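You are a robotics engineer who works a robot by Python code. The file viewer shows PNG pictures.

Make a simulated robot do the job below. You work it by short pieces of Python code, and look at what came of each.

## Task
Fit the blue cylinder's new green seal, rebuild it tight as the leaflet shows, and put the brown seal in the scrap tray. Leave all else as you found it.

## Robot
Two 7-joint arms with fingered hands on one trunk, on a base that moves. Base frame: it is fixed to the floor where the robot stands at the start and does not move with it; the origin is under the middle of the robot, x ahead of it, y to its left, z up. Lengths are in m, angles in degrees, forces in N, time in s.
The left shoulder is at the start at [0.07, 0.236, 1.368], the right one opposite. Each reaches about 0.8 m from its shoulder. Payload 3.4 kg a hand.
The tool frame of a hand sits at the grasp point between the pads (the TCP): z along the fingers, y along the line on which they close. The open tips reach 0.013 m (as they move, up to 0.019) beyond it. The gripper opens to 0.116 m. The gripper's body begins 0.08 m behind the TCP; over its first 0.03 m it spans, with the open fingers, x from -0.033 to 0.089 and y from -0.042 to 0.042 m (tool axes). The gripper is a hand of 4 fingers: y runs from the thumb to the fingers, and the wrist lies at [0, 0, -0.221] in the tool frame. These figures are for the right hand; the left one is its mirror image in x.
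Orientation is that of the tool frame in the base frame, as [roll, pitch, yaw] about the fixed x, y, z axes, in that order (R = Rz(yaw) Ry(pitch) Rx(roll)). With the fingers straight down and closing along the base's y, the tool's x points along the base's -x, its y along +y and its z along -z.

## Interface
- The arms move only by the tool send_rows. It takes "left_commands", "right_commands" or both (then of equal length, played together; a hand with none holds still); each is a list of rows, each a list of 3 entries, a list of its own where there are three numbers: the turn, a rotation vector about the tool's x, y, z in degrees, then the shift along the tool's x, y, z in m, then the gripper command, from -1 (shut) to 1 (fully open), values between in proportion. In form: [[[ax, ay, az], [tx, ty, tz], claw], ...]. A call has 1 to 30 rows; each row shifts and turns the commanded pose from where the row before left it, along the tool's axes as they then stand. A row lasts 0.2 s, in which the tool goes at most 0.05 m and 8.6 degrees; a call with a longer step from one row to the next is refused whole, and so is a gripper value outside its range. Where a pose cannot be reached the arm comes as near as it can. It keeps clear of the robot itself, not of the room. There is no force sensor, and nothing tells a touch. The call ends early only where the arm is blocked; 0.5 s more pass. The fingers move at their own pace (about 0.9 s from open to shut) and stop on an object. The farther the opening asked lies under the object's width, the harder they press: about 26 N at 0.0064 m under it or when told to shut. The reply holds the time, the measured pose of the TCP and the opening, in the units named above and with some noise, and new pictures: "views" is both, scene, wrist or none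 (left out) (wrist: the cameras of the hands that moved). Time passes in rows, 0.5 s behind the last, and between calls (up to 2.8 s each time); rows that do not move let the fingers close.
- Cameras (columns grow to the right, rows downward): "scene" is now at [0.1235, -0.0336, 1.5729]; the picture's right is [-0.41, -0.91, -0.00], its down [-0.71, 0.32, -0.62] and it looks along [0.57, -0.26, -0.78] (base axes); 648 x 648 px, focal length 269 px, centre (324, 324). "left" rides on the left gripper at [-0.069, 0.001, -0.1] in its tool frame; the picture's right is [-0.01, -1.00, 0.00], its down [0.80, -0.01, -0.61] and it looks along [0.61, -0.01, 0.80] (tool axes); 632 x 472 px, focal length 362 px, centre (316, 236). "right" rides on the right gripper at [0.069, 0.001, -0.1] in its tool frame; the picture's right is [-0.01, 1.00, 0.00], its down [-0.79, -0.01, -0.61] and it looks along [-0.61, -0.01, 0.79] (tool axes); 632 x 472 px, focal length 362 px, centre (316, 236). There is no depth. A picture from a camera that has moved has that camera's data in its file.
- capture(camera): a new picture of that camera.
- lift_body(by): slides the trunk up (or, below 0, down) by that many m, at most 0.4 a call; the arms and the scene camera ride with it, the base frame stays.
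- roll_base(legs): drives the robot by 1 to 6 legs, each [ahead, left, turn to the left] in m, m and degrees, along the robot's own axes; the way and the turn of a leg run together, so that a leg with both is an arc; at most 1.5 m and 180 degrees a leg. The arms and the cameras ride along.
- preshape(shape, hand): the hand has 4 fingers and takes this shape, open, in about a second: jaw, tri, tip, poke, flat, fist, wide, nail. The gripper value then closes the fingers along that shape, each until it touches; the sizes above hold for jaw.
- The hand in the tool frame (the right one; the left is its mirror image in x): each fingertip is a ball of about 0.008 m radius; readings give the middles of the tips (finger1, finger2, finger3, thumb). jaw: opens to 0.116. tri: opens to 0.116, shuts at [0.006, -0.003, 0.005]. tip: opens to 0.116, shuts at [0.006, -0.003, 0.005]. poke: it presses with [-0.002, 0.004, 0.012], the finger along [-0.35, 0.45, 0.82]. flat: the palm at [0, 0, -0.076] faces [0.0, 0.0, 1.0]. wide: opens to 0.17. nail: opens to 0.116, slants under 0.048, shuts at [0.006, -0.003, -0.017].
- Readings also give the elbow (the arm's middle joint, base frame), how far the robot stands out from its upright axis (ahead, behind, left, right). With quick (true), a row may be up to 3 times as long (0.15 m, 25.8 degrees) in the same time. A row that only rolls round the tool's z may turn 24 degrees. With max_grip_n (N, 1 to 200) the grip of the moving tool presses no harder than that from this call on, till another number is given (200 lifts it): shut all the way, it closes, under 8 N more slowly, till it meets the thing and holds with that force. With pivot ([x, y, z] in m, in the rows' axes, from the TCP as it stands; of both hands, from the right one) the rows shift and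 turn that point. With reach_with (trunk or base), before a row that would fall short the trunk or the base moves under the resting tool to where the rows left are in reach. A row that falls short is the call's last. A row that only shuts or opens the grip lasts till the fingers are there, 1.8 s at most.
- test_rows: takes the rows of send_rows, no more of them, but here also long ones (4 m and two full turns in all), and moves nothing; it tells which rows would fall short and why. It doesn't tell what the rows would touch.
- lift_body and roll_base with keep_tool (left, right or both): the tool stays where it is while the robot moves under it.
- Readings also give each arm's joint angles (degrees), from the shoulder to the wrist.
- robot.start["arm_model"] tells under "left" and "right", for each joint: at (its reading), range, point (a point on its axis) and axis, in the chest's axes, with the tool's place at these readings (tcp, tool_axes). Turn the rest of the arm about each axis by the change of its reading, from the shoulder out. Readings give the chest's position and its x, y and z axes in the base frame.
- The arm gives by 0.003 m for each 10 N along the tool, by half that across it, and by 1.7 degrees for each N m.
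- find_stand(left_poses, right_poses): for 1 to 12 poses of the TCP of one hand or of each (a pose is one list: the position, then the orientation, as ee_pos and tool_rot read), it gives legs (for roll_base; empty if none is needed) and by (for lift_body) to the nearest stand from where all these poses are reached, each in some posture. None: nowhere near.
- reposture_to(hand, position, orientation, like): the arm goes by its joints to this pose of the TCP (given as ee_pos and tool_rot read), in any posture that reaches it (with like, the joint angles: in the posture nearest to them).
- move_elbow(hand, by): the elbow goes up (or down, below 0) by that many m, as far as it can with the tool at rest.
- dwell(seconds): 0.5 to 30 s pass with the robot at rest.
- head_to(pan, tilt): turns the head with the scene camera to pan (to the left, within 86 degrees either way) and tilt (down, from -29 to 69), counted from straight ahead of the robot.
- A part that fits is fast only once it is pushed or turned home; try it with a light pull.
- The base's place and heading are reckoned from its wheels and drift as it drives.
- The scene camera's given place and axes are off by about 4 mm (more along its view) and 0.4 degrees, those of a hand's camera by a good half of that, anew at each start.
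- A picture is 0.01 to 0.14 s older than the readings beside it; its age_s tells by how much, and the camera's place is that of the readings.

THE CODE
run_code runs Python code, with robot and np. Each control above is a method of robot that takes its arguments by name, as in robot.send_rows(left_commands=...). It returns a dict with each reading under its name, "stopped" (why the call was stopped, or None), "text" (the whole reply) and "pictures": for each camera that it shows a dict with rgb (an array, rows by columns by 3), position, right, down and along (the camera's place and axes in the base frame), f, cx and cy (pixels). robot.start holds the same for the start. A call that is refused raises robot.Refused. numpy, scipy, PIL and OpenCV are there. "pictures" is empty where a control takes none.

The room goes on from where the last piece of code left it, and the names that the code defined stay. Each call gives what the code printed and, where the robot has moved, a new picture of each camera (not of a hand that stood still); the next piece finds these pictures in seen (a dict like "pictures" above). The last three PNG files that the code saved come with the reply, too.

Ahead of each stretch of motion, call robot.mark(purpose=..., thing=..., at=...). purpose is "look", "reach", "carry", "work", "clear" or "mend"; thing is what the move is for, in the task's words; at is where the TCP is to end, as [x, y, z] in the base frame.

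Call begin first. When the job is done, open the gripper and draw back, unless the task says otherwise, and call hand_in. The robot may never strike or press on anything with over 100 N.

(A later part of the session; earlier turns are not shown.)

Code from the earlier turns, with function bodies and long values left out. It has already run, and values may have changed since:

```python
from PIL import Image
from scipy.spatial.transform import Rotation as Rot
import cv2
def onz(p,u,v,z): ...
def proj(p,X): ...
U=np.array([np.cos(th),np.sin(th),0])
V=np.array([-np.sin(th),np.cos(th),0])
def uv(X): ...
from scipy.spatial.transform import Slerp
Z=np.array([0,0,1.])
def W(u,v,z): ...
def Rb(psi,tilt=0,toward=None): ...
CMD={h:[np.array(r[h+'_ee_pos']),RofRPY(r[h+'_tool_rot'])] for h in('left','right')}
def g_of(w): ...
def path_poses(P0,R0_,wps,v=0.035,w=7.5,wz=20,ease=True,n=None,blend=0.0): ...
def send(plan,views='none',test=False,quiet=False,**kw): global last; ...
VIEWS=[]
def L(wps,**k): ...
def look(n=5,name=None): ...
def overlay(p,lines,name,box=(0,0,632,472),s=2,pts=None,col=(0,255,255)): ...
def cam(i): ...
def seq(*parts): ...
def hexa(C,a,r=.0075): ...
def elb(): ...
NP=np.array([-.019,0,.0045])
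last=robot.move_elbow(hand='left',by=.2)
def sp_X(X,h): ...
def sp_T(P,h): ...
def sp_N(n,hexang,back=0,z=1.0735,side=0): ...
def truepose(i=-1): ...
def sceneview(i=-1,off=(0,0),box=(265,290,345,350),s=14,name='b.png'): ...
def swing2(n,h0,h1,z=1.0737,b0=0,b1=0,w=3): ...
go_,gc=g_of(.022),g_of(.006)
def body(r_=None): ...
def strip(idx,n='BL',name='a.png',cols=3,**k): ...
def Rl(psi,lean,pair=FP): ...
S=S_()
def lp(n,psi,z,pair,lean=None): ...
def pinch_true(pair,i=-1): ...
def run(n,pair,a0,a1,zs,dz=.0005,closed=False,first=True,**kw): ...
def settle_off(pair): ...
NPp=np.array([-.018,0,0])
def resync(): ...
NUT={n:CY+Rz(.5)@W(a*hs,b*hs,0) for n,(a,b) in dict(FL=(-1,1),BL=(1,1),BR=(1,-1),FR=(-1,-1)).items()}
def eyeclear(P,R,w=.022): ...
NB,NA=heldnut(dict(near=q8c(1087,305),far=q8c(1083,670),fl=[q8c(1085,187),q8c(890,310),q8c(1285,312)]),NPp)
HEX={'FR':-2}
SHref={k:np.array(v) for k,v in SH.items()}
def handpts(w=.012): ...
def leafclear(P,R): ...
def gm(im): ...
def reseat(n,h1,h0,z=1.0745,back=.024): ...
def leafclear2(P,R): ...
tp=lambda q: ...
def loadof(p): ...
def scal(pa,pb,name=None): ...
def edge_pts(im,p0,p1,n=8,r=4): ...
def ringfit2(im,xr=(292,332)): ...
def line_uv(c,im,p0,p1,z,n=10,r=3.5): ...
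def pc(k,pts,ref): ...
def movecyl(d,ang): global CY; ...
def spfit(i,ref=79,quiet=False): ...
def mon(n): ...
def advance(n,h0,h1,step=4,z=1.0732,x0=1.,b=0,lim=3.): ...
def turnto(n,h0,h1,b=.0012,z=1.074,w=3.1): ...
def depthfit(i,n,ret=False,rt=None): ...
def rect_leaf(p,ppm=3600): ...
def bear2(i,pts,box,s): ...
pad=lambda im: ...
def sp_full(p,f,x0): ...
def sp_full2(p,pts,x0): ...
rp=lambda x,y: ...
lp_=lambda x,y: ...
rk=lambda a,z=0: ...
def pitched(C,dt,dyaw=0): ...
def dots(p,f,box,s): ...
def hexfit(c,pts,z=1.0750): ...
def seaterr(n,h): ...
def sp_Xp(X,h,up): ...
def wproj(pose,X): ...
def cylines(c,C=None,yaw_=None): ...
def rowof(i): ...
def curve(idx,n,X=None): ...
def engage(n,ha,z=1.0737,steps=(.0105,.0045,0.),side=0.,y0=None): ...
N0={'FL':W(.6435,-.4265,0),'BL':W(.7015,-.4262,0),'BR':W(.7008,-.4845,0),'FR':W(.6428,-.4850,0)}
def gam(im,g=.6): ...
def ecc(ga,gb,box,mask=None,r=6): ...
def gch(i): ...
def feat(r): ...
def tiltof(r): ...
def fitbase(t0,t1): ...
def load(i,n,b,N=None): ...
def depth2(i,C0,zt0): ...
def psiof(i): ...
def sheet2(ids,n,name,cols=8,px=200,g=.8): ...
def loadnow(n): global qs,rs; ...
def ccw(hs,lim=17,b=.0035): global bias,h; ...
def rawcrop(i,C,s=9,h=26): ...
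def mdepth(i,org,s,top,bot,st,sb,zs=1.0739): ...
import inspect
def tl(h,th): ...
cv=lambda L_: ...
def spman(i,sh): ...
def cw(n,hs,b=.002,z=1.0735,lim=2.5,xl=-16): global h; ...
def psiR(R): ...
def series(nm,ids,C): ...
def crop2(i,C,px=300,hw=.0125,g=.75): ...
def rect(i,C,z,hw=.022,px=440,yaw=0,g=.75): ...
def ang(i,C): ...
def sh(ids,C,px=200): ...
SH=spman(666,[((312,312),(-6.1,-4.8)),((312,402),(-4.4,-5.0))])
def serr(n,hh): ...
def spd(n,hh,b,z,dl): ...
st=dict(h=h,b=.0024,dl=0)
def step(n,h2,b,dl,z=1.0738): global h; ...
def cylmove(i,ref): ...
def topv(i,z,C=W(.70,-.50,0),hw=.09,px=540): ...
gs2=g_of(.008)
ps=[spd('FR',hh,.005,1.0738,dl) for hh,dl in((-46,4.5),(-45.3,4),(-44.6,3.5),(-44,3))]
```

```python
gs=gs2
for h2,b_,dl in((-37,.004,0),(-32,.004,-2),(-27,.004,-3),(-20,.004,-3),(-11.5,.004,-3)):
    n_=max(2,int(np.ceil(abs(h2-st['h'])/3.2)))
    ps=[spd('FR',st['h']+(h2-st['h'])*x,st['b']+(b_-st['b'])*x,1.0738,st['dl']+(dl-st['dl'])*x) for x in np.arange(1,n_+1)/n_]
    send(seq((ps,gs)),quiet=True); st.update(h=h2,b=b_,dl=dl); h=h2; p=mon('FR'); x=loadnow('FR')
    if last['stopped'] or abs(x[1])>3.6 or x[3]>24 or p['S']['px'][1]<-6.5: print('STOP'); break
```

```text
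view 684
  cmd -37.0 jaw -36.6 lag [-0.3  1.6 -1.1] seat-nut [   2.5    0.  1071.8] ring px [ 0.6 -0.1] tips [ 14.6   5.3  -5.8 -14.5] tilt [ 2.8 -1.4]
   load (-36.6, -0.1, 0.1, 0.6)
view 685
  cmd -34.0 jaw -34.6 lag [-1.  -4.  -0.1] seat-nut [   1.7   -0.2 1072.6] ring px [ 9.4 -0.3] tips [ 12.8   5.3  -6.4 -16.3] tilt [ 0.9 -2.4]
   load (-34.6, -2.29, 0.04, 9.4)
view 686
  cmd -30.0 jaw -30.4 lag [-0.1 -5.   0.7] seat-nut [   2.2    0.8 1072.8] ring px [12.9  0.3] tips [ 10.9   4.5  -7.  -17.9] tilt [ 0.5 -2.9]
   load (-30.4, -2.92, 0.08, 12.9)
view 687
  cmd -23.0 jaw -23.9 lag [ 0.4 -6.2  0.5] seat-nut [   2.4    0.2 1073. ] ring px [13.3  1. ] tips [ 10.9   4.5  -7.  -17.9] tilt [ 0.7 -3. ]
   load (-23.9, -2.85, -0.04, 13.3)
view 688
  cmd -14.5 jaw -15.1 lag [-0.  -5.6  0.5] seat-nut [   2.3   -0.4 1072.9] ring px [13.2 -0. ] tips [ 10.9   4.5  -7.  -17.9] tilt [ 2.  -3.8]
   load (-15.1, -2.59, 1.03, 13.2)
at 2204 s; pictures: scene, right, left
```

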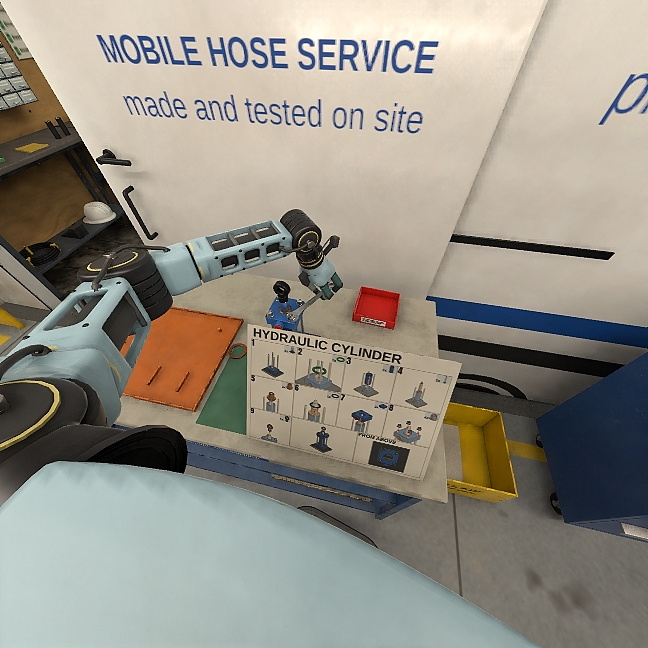

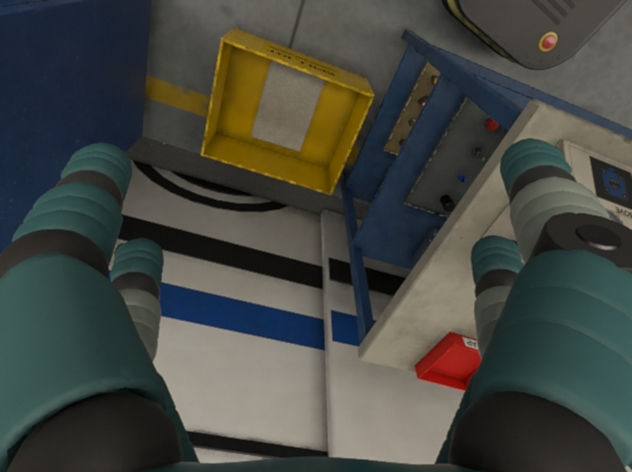

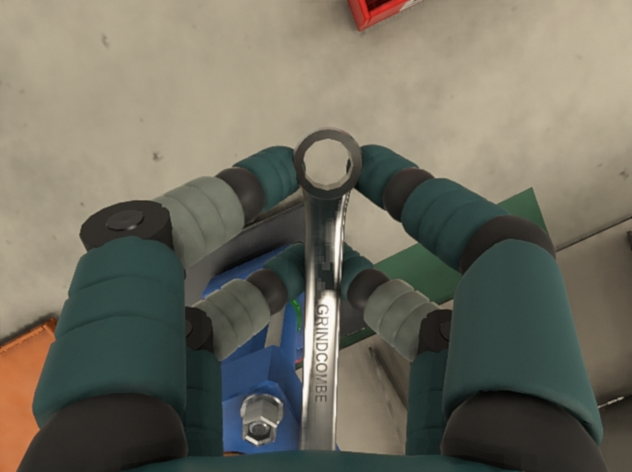

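```python
print(uv(np.array(last['right_ee_pos'])),last['chest position'])
un=[spd('FR',-15,.004,1.0738,-1.5),spd('FR',-19,.0045,1.0738,0)]
a=path_poses(*un[-1],[sp_N('FR',-19.5,.027,1.0742)],n=3,ease=False); hf_=-79.5
bias=W(.0005,-.0012,.002); b=swing2('FR',-19.5,hf_,z=1.0742,b0=.027,b1=.025,w=7.5)
print([leafclear2(*q)[0] for q in b][-3:])
send(seq((un+a+b+b[-1:],gs)),quiet=True); p=mon('FR'); S_=spfit(len(VIEWS)-1); print(seaterr('FR',hf_)); HEX['FR']=hf_
Image.fromarray(np.hstack([overlay(VIEWS[k],[],None,(285,290,340,420),5) for k in(79,-1)])).save('w4.png')
```

```text
[ 0.3885 -1.2157  1.2745] [-0.0291, -0.6666, 1.366]
[59, 43, 34]
view 689
  cmd -79.5 jaw -78.5 lag [ 1.  -0.5 -0.2] seat-nut [  24.     3.4 1073.1] ring px [3.3 0.6] tips [ 14.6   4.9  -6.2 -16. ] tilt [ 2.9 -1.4]
689 [('GR', [2.6, -1.3], 0.44), ('IN', [2.8, -1.7], 0.57), ('CO', [2.6, -2.1], 0.67)] ring [ 3.32  0.57 -0.14] rot [-0.02 -1.02  0.03] seat [119.3  -1.6 -49.9]
[24.1 -2.9]
at 2207 s; pictures: scene, left, w4.png
```

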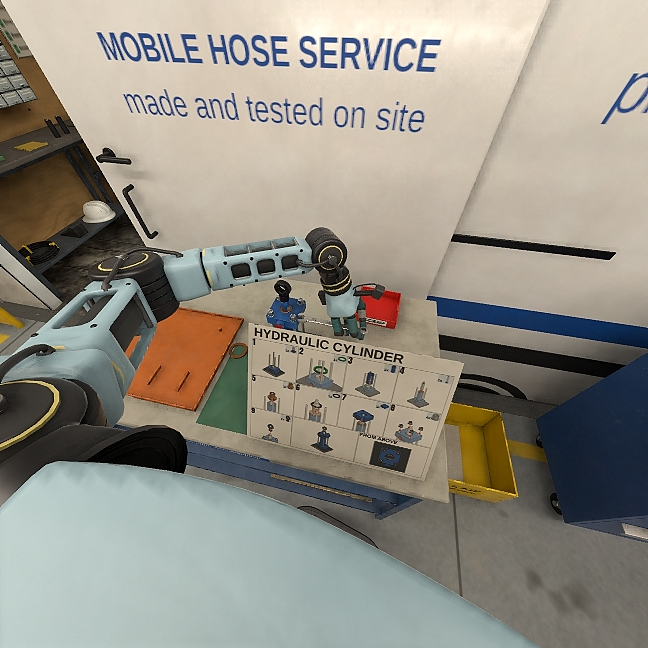

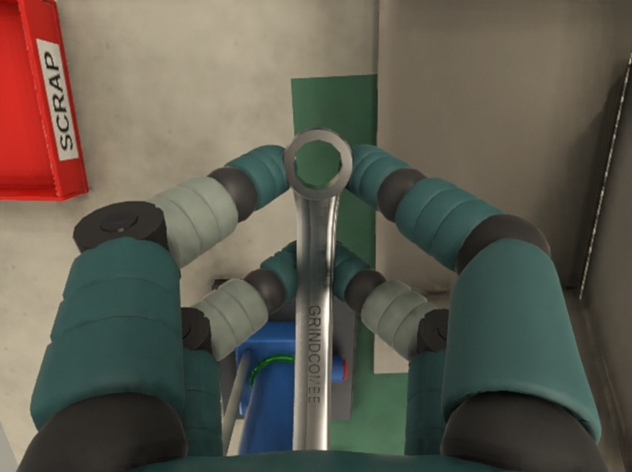

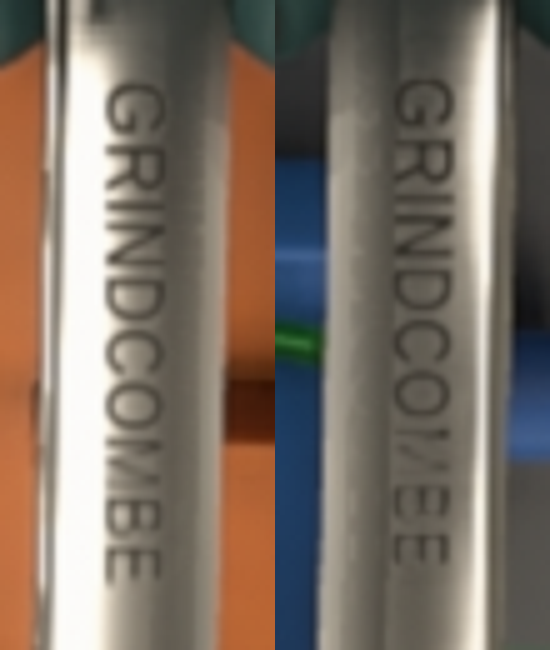

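```python
def sync():
    global bias
    P,R=truepose(); bias=P+R@SH['nut']-(CMD['left'][0]+CMD['left'][1]@SH['nut']); print('bias',(uv(bias)*1000).round(1))
def seat_on(n,ha,z=1.0735):
    global h
    y0=VIEWS[-1]['S']['px'][1]
    for k,bk in enumerate((.0095,.002)):
        wp=([sp_N(n,ha,.019,z)] if k==0 else [])+[sp_N(n,ha,bk,z)]
        send(seq((path_poses(*CMD['left'],wp,n=4 if k==0 else 3,ease=False),gs)),quiet=True); p=mon(n); e=serr(n,ha); print(e)
        if e[0]>bk*1000+3 or y0-p['S']['px'][1]>2.2 or abs(e[1])>2: print('CHECK'); return False
    st.update(h=ha,b=.002,dl=0); h=ha; return True
def sweep(n,steps,z=1.0738,w=3.6,lim=3.6):
    global h
    for h2,b_,dl in steps:
        n_=max(2,int(np.ceil(abs(h2-st['h'])/w)))
        ps=[spd(n,st['h']+(h2-st['h'])*x,st['b']+(b_-st['b'])*x,z,st['dl']+(dl-st['dl'])*x) for x in np.arange(1,n_+1)/n_]
        send(seq((ps,gs)),quiet=True); st.update(h=h2,b=b_,dl=dl); h=h2; p=mon(n); x=loadnow(n)
        if last['stopped'] or abs(x[1])>lim or abs(x[3])>24 or p['S']['px'][1]<-6.5: print('STOP'); return False
    return True
SH=S_; sync()
if seat_on('FR',hf_): sweep('FR',((-68,.003,-2),(-42,.003,-2.5),(-13,.003,-2.5)))
```

```text
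bias [-0.6 -2.1  1.5]
view 690
  cmd -79.5 jaw -78.4 lag [-0.3 -0.2  2.2] seat-nut [   8.9    1.6 1075.4] ring px [3.3 0.5] tips [ 14.6   4.9  -6.2 -16. ] tilt [ 2.8 -1.2]
[   9.1   -0.6 1075.4]
view 691
  cmd -79.5 jaw -79.0 lag [0.2 0.1 1.9] seat-nut [   2.3    0.5 1074.5] ring px [3.9 0.1] tips [ 13.3   4.9  -6.2 -16. ] tilt [ 2.6 -1.6]
[   2.1   -0.4 1075.1]
view 692
  cmd -70.0 jaw -69.9 lag [-0.4 -4.5  1.5] seat-nut [   2.3   -0.3 1074. ] ring px [10.9  0.6] tips [ 11.4   3.9  -6.2 -17.6] tilt [ 0.3 -0.9]
   load (-69.9, -2.44, -0.12, 10.9)
view 693
  cmd -44.5 jaw -43.1 lag [-1.7 -2.8  2.5] seat-nut [   0.6    1.9 1078. ] ring px [10.6  1.3] tips [ 11.4   3.9  -6.3 -17.6] tilt [ 0.8 -1.5]
   load (-43.1, -1.99, -0.51, 10.6)
view 694
  cmd -15.5 jaw -13.3 lag [-0.8 -1.1  2.4] seat-nut [   0.9    5.2 1078.6] ring px [9.5 3.1] tips [ 11.9   3.9  -5.8 -16.8] tilt [ 1.4 -1.8]
   load (-13.3, -1.47, -0.82, 9.5)
at 2216 s; pictures: scene, left
```

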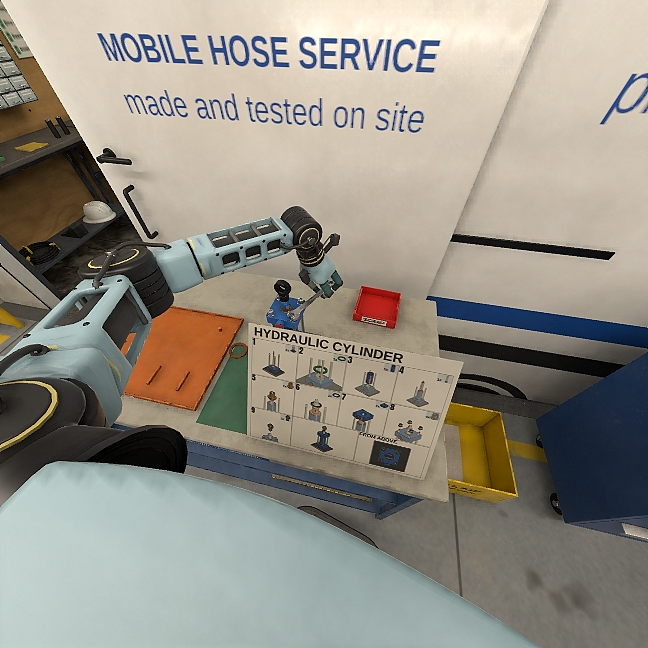

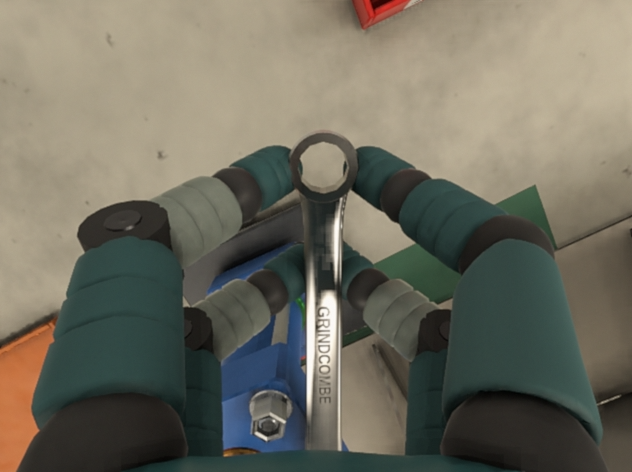

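```python
def next_flat(n,hnut,hnew,bs):
    global bias,SH
    un=[spd(n,hnut,.004,1.0738,0)]
    a=path_poses(*un[-1],[sp_N(n,hnut,.027,1.0738)],n=3,ease=False); bias=bs; b=swing2(n,hnut,hnew,z=1.074,b0=.027,b1=.025,w=7.5)
    send(seq((un+a+b+b[-1:],gs)),quiet=True); p=mon(n); S_=spfit(len(VIEWS)-1); HEX[n]=hnew; return S_
bias=W(-.0012,.001,.003)
S_=next_flat('FR',-17.5,-77.5,W(-.0006,-.002,.003))
if np.linalg.norm(S_['nut']-SH['nut'])<.003 and abs(S_['nut'][2]-SHref['nut'][2])>.0005:
    SH=S_; sync(); bias=bias+Z*.0008
    if seat_on('FR',-77.5):
        bias=bias+W(-.0003,.0015,.0005); sweep('FR',((-45,.003,-1),(-14,.003,-1)),w=4.5)
```

```text
view 695
  cmd -77.5 jaw -75.2 lag [0.6 0.3 0. ] seat-nut [  24.7    5.2 1072.7] ring px [3.8 1. ] tips [ 13.5   4.5  -5.6 -15. ] tilt [ 2.8 -1.3]
695 [('GR', [4.1, -1.1], 0.51), ('IN', [4.2, -1.5], 0.51), ('CO', [4.2, -2.1], 0.68)] ring [3.83 1.   0.2 ] rot [-0.02 -1.16 -0.35] seat [119.5  -2.7 -49.6]
bias [-0.8 -2.6  2. ]
view 696
  cmd -77.5 jaw -76.6 lag [-0.8 -0.7  1.3] seat-nut [   8.4    1.  1073.9] ring px [4.6 1.1] tips [ 13.5   4.5  -5.6 -16.9] tilt [ 2.8 -1.2]
[   8.3   -1.7 1074.3]
view 697
  cmd -77.5 jaw -77.3 lag [-0.9 -0.7  1.4] seat-nut [   1.5   -0.6 1073.8] ring px [ 4.9 -0.3] tips [ 13.5   4.5  -5.6 -16.9] tilt [ 2.6 -2.1]
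[   0.7   -1.5 1074.4]
view 698
  cmd -46.0 jaw -44.5 lag [-1.2  0.1  1.4] seat-nut [   1.3    3.  1077.5] ring px [6.3 1.5] tips [ 13.5   4.5  -5.8 -16.9] tilt [ 2.  -1.1]
   load (-44.5, -0.72, -0.45, 6.3)
view 699
  cmd -15.0 jaw -13.1 lag [-1.8  0.8  1.7] seat-nut [   0.2    4.8 1082.7] ring px [5.4 3.5] tips [ 13.5   4.5  -5.7 -16.9] tilt [ 1.9 -0.8]
   load (-13.1, -0.37, -1.06, 5.4)
at 2226 s; pictures: scene
```

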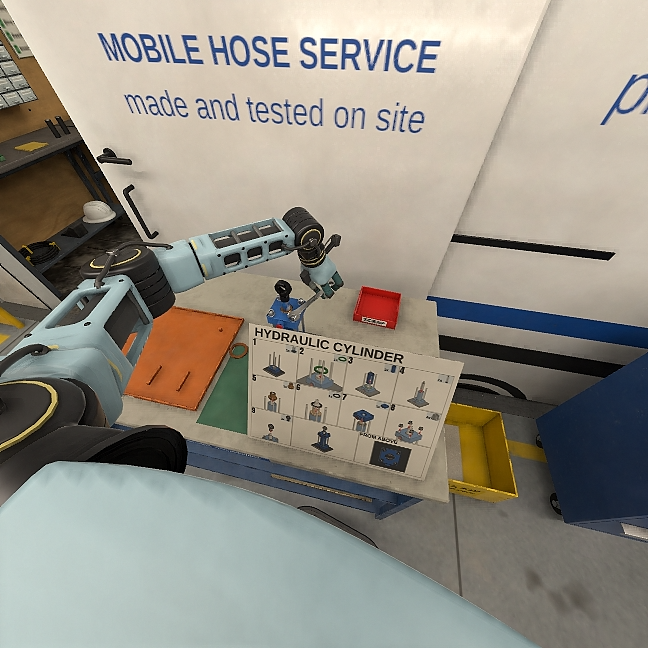

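```python
_=spfit(699); _=spfit(698)
Image.fromarray(np.hstack([overlay(VIEWS[k],[],None,(230,110,400,460),2) for k in(79,695,698,699)])).save('w5.png'); sceneview(off=(-.9,-3.55),box=(280,298,330,330),s=20,name='w6.png')
```

```text
699 [('BE', [2.1, 7.8], 0.62)] ring [5.37 3.45 0.06] rot [0.02 1.84 0.53] seat [117.7  -0.9 -57.4]
698 [] ring [6.33 1.53 0.48] rot [-0.  0. -0.] seat [118.8  -2.6 -52.6]
jaw seat [ 0.6472 -0.479   1.0748]
at 2226 s; pictures: w5.png, w6.png
```

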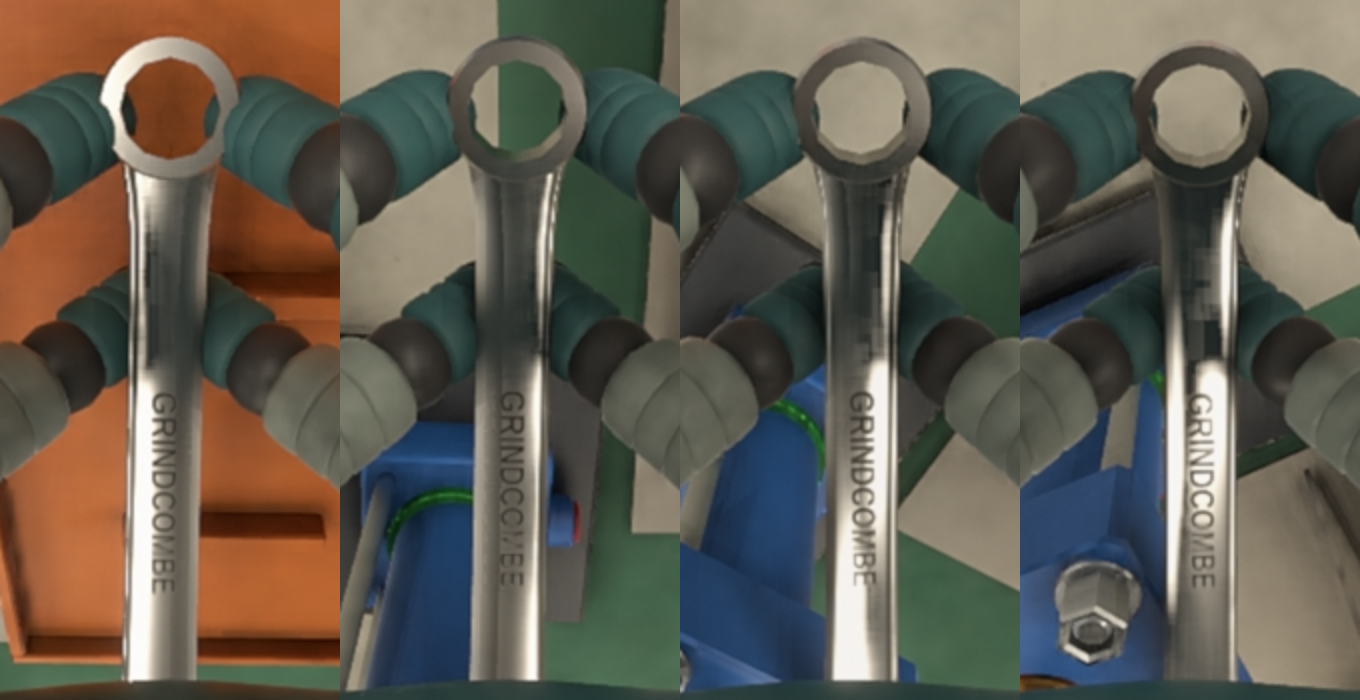

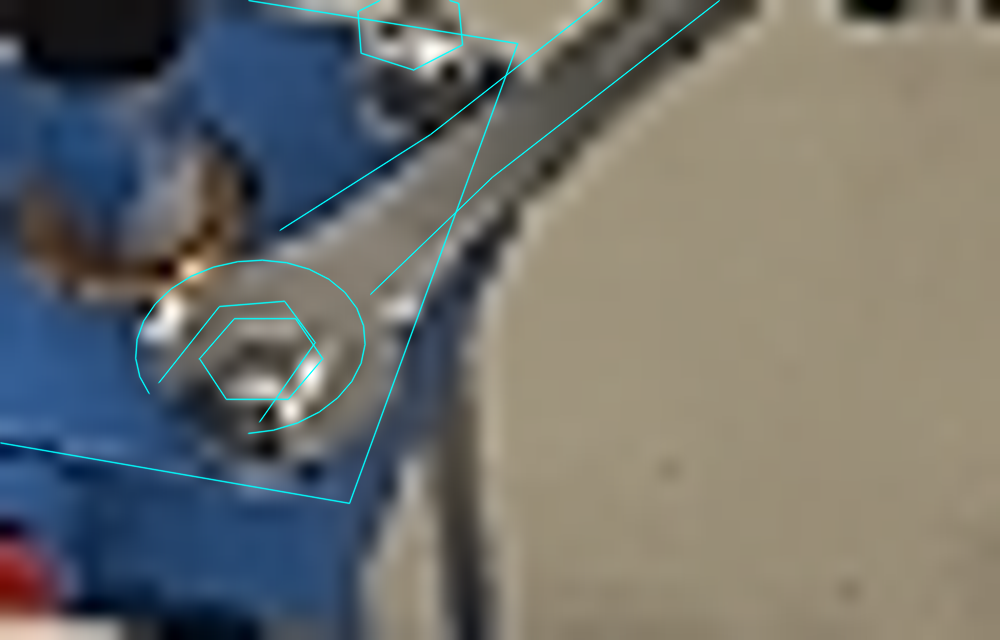

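```python
robot.mark(purpose='mend',thing='spanner, to the rails while the front-right nut is started afresh',at=[float(x) for x in W(.5,-.065,.905)])
un=[spd('FR',-17,.004,1.0738,0)]
a=path_poses(*un[-1],[sp_N('FR',-17.5,.026,1.0742)],n=3,ease=False); bias=W(0,.001,0)
t=sp_X(W(.5035,-.1875,.9135)-bias,90)
b=path_poses(*a[-1],[sp_X(W(.686,-.510,1.086),-33),sp_X(W(.722,-.497,1.104),-17),sp_X(W(.728,-.445,1.107),15),sp_X(W(.712,-.385,1.11),48),sp_T(W(.60,-.16,1.05),85),sp_T(W(.507,-.072,.955),89),t],v=.035,w=7.6,blend=.9)
poses=un+a+b; print(len(poses),[uv(P+R@SH['nut']).round(3).tolist() for P,R in poses])
t1=send(seq((poses[:30],gs)),test=True); t2=send(seq((poses[3::3]+poses[-1:],gs)),test=True)
```

```text
30 [[0.65, -0.481, 1.071], [0.657, -0.483, 1.071], [0.664, -0.486, 1.071], [0.671, -0.488, 1.071], [0.678, -0.499, 1.078], [0.693, -0.503, 1.089], [0.708, -0.501, 1.098], [0.718, -0.493, 1.103], [0.72, -0.481, 1.105], [0.72, -0.469, 1.106], [0.723, -0.457, 1.106], [0.724, -0.445, 1.107], [0.721, -0.433, 1.108], [0.716, -0.42, 1.108], [0.713, -0.406, 1.109], [0.71, -0.392, 1.109], [0.699, -0.378, 1.105], [0.682, -0.366, 1.098], [0.664, -0.354, 1.09], [0.647, -0.34, 1.083], [0.63, -0.325, 1.075], [0.613, -0.309, 1.068], [0.598, -0.292, 1.058], [0.579, -0.274, 1.042], [0.561, -0.255, 1.021], [0.543, -0.235, 1.001], [0.524, -0.216, 0.98], [0.511, -0.201, 0.955], [0.505, -0.192, 0.928], [0.503, -0.189, 0.914]]
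every row is in reach
left fingertips at the last pose, as now bent (base frame): [[0.459, -0.147, 0.907], [0.46, -0.185, 0.898], [0.471, -0.186, 0.896], [0.487, -0.152, 0.906]]
every row is in reach
left fingertips at the last pose, as now bent (base frame): [[0.459, -0.147, 0.907], [0.459, -0.185, 0.898], [0.47, -0.186, 0.896], [0.487, -0.152, 0.906]]
at 2226 s; pictures: scene
```

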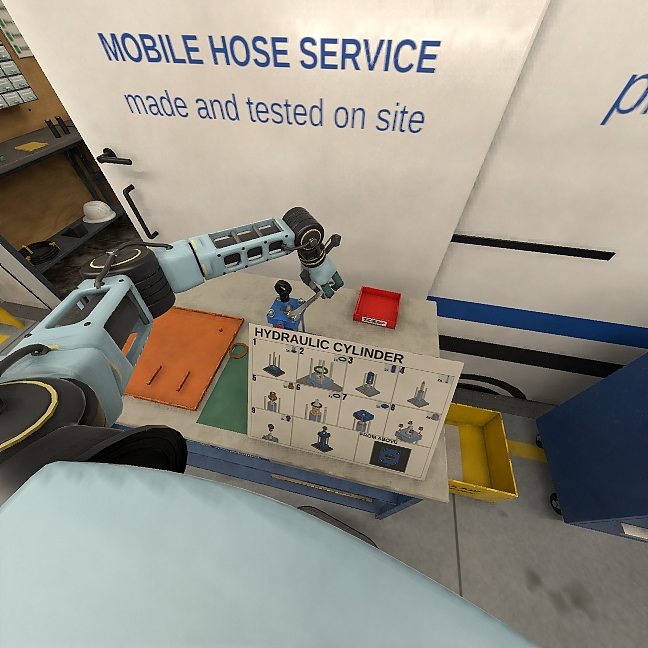

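```python
send(seq((poses,gs)),max_grip_n=25); p=look(6); P,R=truepose(); S_=spfit(len(VIEWS)-1); print('seat',uv(P+R@S_['nut']),'ring',uv(P+R@S_['rc']),'TCP',uv(P)); p['load']=20
P_,R_=truepose(573); s_=spfit(573); print('before: seat',uv(P_+R_@s_['nut']),'ring',uv(P_+R_@s_['rc']),'TCP',uv(P_))
Image.fromarray(np.hstack([VIEWS[573]['rgb'][60:,150:480],p['rgb'][60:,150:480]])).resize((1320,824),Image.LANCZOS).save('x1.png')
```

```text
left uvz [ 0.4954 -0.0614  0.9065] err mm [-3.  -2.   1.7] rot err [-0.07  0.27  0.19] w 0.0107 q [41.6, 92.7, -94.0, 83.3, -106.9, 41.4, 20.9] chest z 1.3643 
view 700
700 [('GR', [4.0, -1.4], 0.87), ('IN', [4.2, -1.9], 0.88), ('CO', [4.2, -2.7], 0.86), ('BE', [4.0, -3.8], 0.88)] ring [ 4.31  1.45 -0.17] rot [ 0.01 -1.55 -0.19] seat [120.   -2.4 -48.7]
seat [ 0.5002 -0.19    0.914 ] ring [ 0.4955 -0.0397  0.9189] TCP [ 0.4947 -0.0608  0.9061]
573 [('GR', [3.1, -14.3], 0.5), ('IN', [3.0, -13.7], 0.46), ('BE', [0.5, -17.0], 0.54)] ring [  2.86 -11.46  -1.96] rot [ 0.35 -3.22 -0.19] seat [117.8  -1.8 -43.2]
before: seat [ 0.4939 -0.1772  0.9445] ring [ 0.4914 -0.0316  0.9069] TCP [ 0.4908 -0.059   0.9025]
at 2233 s; pictures: scene, left, x1.png
```

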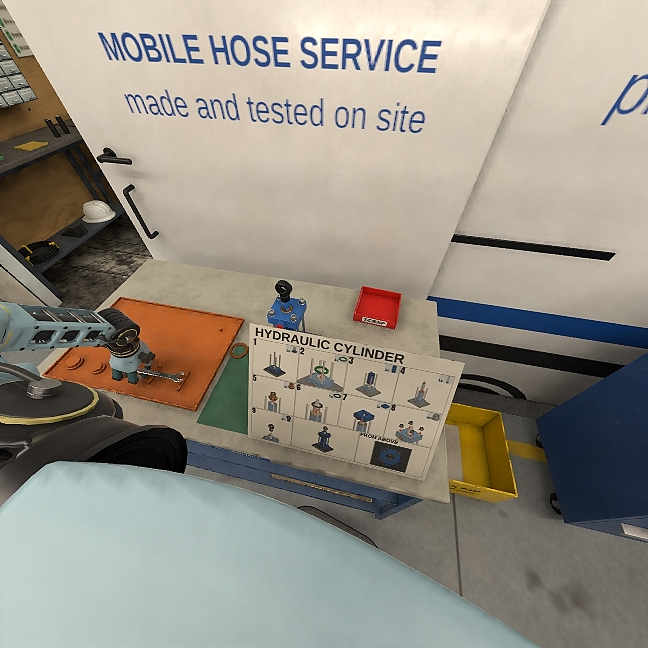

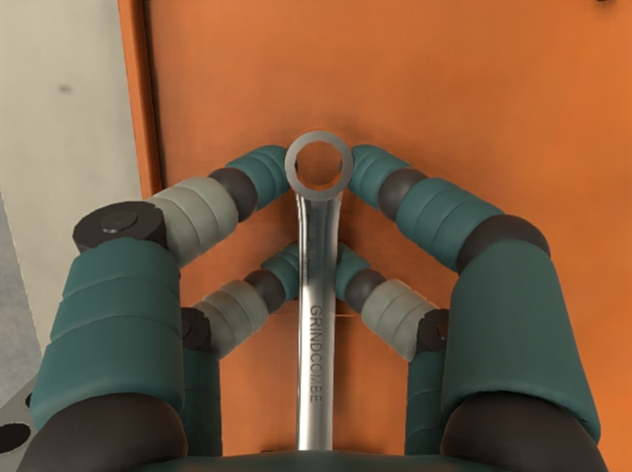

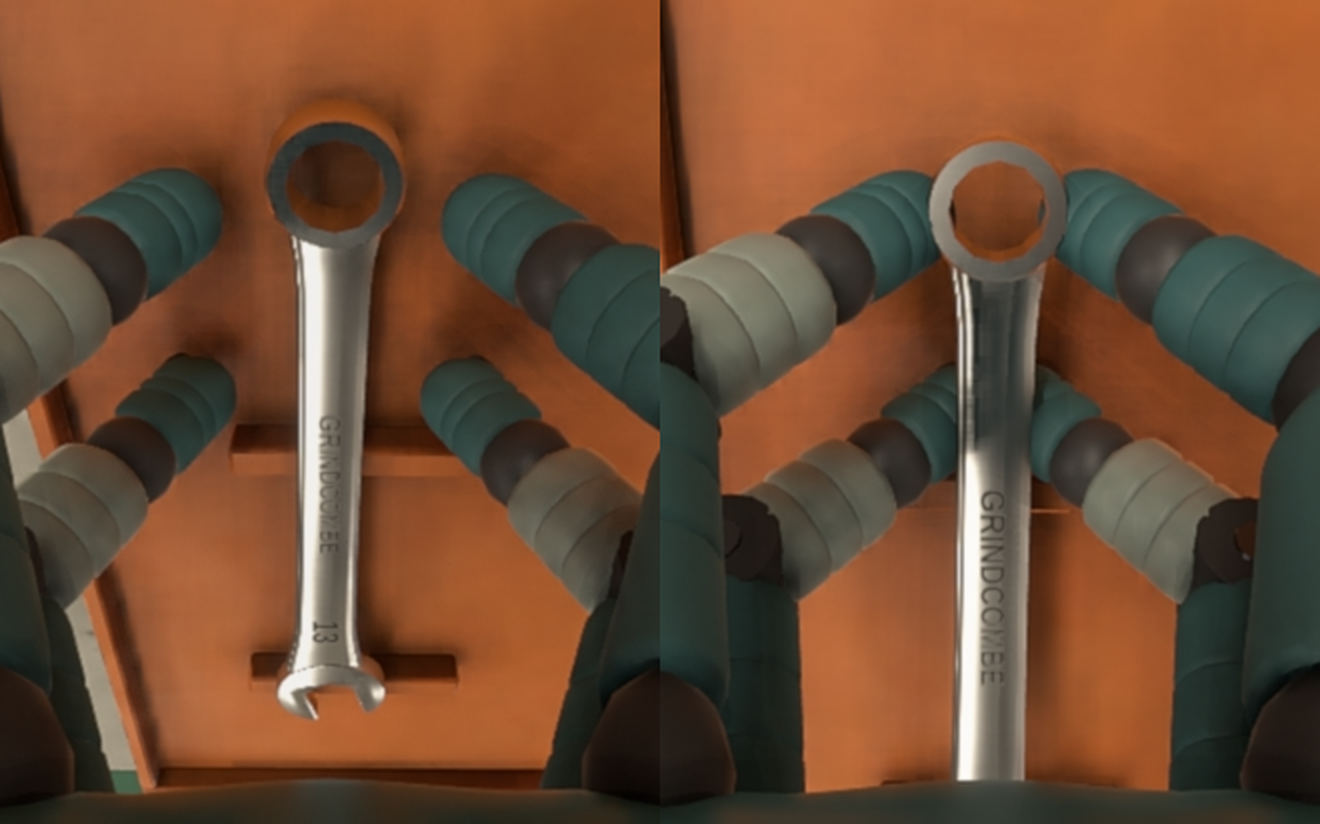

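```python
P_,R_=truepose(572); P,R=truepose(700); d=(P_+R_@NP)-(P+R@NP); print(uv(d)*1000)
P0,R0c=CMD['left']; X0=P0+R0c@NP+W(.001,0.001,-.002)+Z*d[2]; R1=Rb(90); sl=Slerp([0,1],Rot.from_matrix(np.array([R0c,R1])))
ps=[(X0-R0c@NP,R0c)]; g1=g_of(.0165); dn=[]
for s in(.2,.5,.8,1):
    R=sl([s]).as_matrix()[0]; dn.append((X0-Z*.0095*s-R@NP,R))
if abs(d[2])<.004:
    send(seq((ps,gs),(ps,g1),(dn,g1),(dn[-1:],g_of(.034))),quiet=True,max_grip_n=20); p=look(3)
    robot.mark(purpose='clear',thing='spanner, left on the rails',at=(dn[-1][0]+Z*.025).tolist())
    L([(dn[-1][0]+Z*.025,R1)],n=2); p=look(4)
```

```text
[-1.6366  2.3644  0.0142]
view 701
left uvz [ 0.4963 -0.0608  0.9269] err mm [-2.7 -2.8  2.2] rot err [-0.2   0.04  0.33] w 0.0342 q [41.9, 93.9, -92.7, 70.2, -63.6, 44.8, -22.3] chest z 1.365 
view 702
at 2237 s; pictures: scene, left
```

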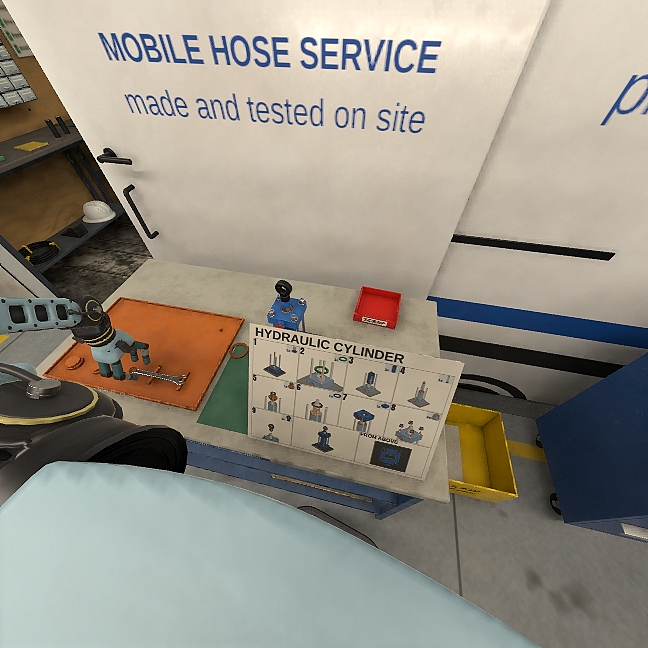

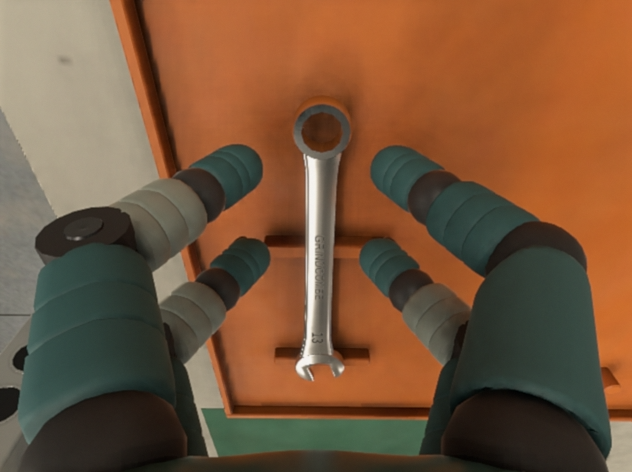

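```python
resync(); S.lean=11; P,R=CMD['left']; pre=lp('FR',-10,1.094,NPp); pre=(pre[0]-U*.003,pre[1]); b_=lp('FR',8,1.110,NPp); b_=(b_[0]-U*.008+V*.012,b_[1])
robot.mark(purpose='mend',thing='front-right flange nut, unscrew it to start it afresh',at=[float(x) for x in lp('FR',-18,1.079,NPp)[0]])
poses=path_poses(P,R,[(W(.53,-.12,1.0),Rb(70)),(W(.605,-.29,1.095),Rl(22,3,NPp)),(W(.616,-.38,1.116),Rl(10,6,NPp)),b_,pre],v=.04,w=8.3,blend=.7)
print(len(poses),[eyeclear(*q) for q in poses][-9:],[leafclear2(*q)[0] for q in poses][-9:],[eyeclear(*lp('FR',a_,1.0785,NPp)) for a_ in(-19,0,40,80,101)])
tt=send(seq((poses,go_)),test=True)
if 'every row' in tt['text']:
    send(seq((poses,go_)),max_grip_n=14); p=look(6); elb(); i=len(VIEWS)-1; p['load']=20; c=cam(i); q=proj(c,NUT['FR']+Z*1.0757); print(q); overlay(c,[proj(c,hexa(NUT['FR']+Z*1.0757,43.5))],'x2.png',(int(q[0])-35,int(q[1])-42,int(q[0])+35,int(q[1])+28),10)
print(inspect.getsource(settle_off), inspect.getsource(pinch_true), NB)
```

```text
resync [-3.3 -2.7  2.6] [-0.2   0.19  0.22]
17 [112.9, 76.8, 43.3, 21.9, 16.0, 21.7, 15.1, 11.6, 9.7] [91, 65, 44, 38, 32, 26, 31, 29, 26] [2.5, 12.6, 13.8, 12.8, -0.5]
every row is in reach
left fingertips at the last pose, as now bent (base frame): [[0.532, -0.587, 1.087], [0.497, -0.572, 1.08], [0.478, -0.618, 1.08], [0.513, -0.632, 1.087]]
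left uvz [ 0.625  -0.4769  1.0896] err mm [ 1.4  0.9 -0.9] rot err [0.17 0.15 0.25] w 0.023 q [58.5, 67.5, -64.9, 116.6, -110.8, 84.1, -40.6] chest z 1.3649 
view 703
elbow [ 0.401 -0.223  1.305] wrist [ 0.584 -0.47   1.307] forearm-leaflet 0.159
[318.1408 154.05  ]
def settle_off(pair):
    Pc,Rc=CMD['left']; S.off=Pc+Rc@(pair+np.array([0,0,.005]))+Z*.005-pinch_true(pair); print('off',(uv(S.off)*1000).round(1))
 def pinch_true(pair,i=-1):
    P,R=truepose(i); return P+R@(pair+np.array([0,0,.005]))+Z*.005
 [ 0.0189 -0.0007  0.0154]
at 2241 s; pictures: scene, left, x2.png
```

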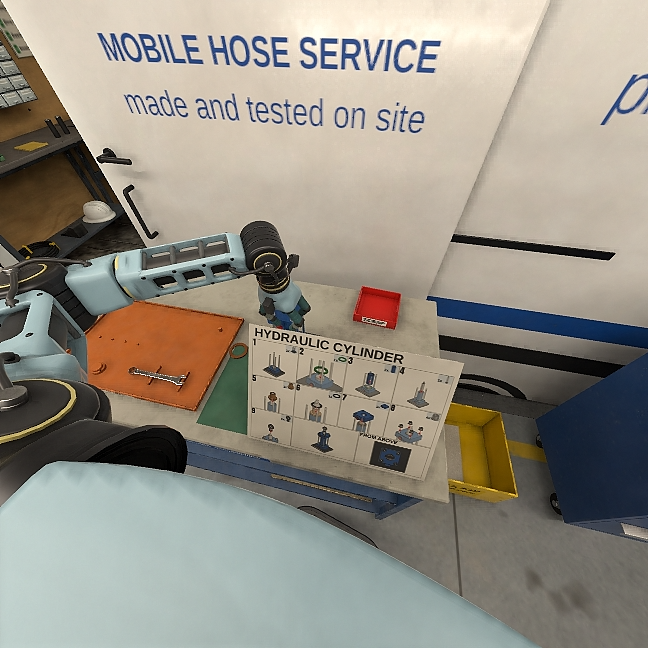

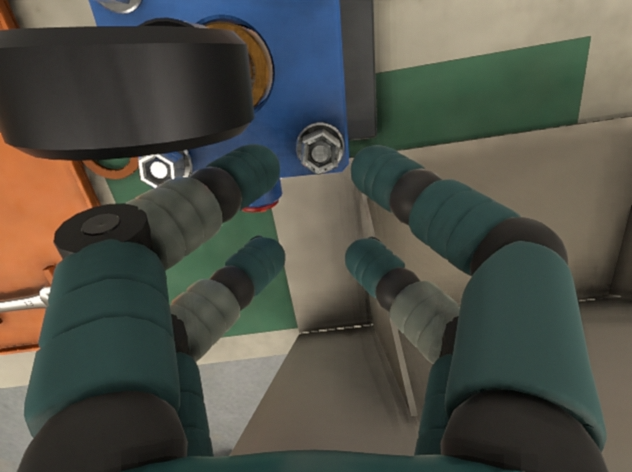

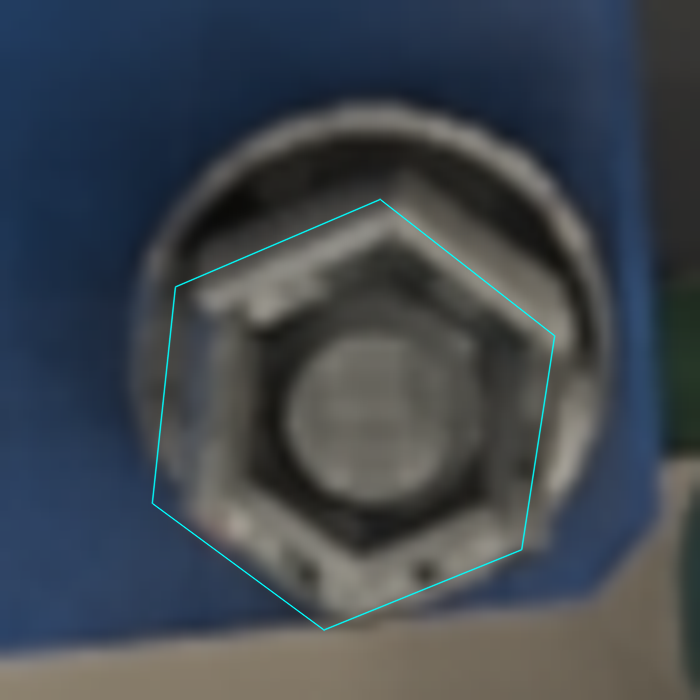

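```python
X=onz(c,int(q[0])-35+37.8,int(q[1])-42+41.8,1.0757); print(uv(X)); NUT['FR']=(NUT['FR']+2*X*[1,1,0])/3
settle_off(NPp); tg=lp('FR',-16,1.0802,NPp)
send(seq((path_poses(*CMD['left'],[(tg[0]+Z*.004,tg[1]),tg],n=3),go_)),quiet=True); look(2); body(); print(uv(pinch_true(NPp)),uv(NUT['FR']))
robot.mark(purpose='mend',thing='front-right flange nut, unscrew it to start it afresh',at=[float(x) for x in lp('FR',99,1.084,NPp)[0]])
io,ic=run('FR',NPp,-16,99,[1.0786],closed=True,dz=.0003,max_grip_n=14)
strip(io+ic,'FR',h=32,z=1.078,cols=2,s=6,name='x3.png')
```

```text
[ 0.6448 -0.482   1.0757]
off [-1.8 -1.4  1.3]
view 704
2242.4 err [ 0.4  1.7 -1.4] chest [ 0.117  -0.6512  1.3649] [-0.0331, -0.6636, -24.9] tilt [ 2.5 -0.7]
[ 0.6433 -0.4816  1.0799] [ 0.6449 -0.4817  0.    ]
  t 2246.9 off [-0.8 -1.5  1.5] end [  -1.5   -0.9 1076.9] gap 5.8 mid -0.8 tilt [ 2.7 -1.1]
view 705
at 2247 s; pictures: scene, left, x3.png
```

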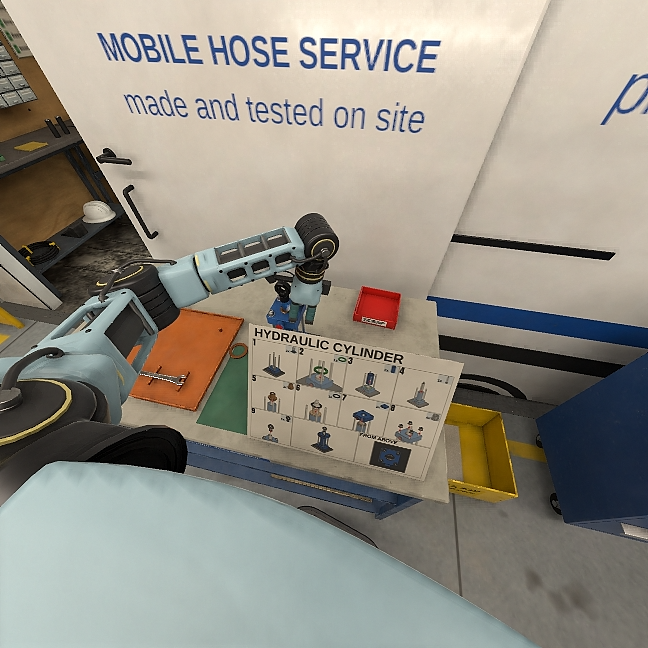

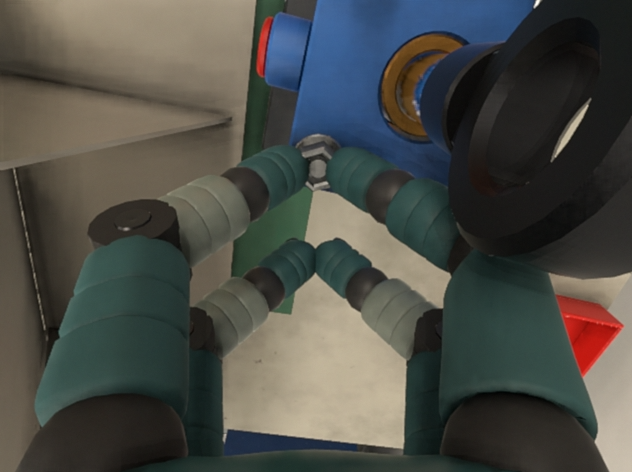

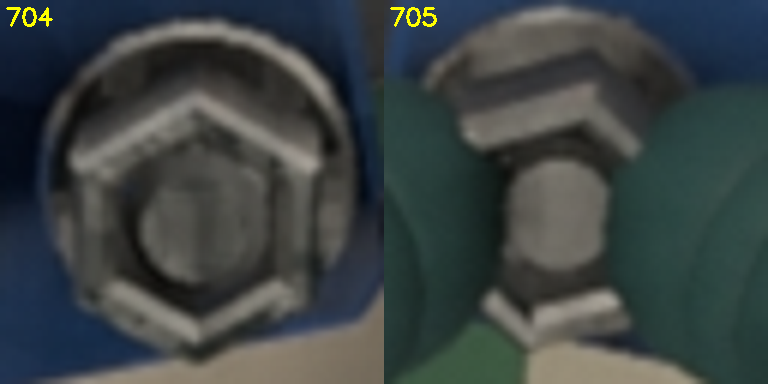

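```python
io2,ic2=run('FR',NPp,-20,99,[1.0785+.00045*k for k in range(4)],first=False,dz=.0005,closed=True); strip(io2+ic2,'FR',h=32,z=1.078,cols=4,s=5,name='x4.png'); UN2=ic+ic2
print([tuple(float(v) for v in depth2(i,NUT['FR'],0)) for i in UN2])
```

```text
view 706
  t 2254.9 off [-0.7 -1.   1. ] end [   1.    -0.9 1077.4] gap 5.9 mid 0.3 tilt [ 2.6 -1.2]
view 707
view 708
  t 2263.1 off [-0.1 -1.4  1.4] end [  -0.1    1.5 1076.7] gap 7.8 mid 0.1 tilt [ 2.8 -1.5]
view 709
view 710
  t 2271.0 off [ 0.1 -1.9  2.2] end [   0.7    1.4 1080.9] gap 8.8 mid 0.6 tilt [ 2.5 -0.8]
view 711
view 712
  t 2278.9 off [ 0.4 -2.4  2. ] end [   0.5    0.3 1081.8] gap 6.4 mid 0.4 tilt [ 2.4 -1.1]
view 713
[(705.0, 26.0, 0.42, -0.52, 2.143, 32.0), (707.0, 37.0, 1.44, -0.53, 2.1, 32.0), (709.0, 35.0, 2.34, -0.55, 2.096, 34.0), (711.0, 35.0, 2.66, -0.57, 2.101, 38.0), (713.0, 34.0, 3.1, -0.59, 2.125, 35.0)]
at 2279 s; pictures: scene, left, x4.png
```

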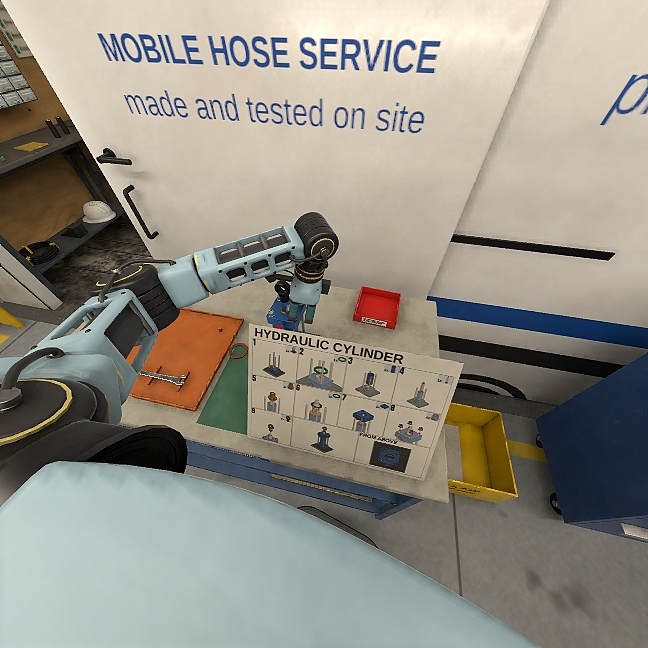

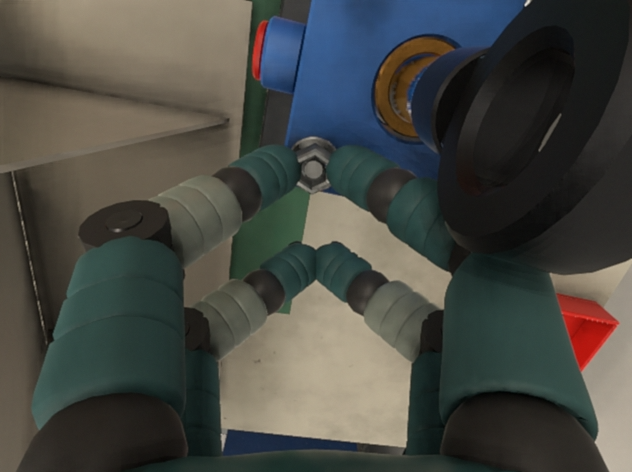

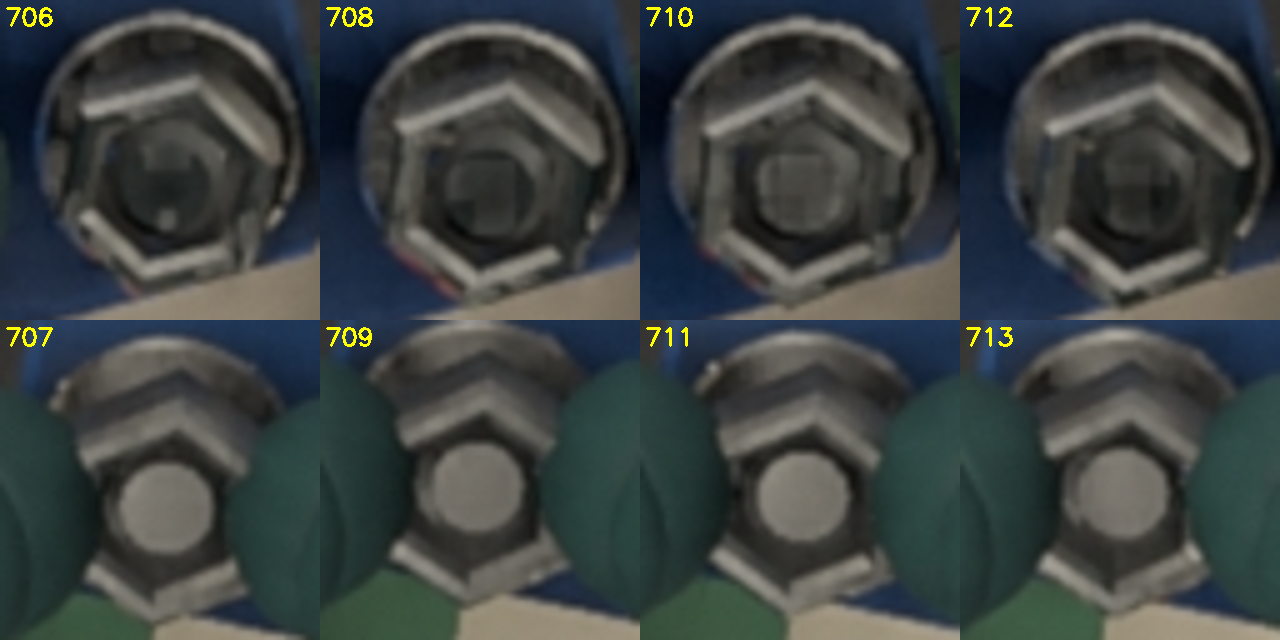

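```python
A=[crop2(i,N0['FR'],px=440,hw=.0105,g=.6) for i in(194,196,198,200)]; B=[crop2(i,NUT['FR'],px=440,hw=.0105,g=.6) for i in(703,704,708,710)]; C_=[crop2(i,N0['FL'],px=440,hw=.0105,g=.6) for i in(336,337,338,343)]
Image.fromarray(np.vstack([np.hstack(x) for x in(A,B,C_)])).save('x5.png')
```

```text
at 2279 s; pictures: x5.png
```

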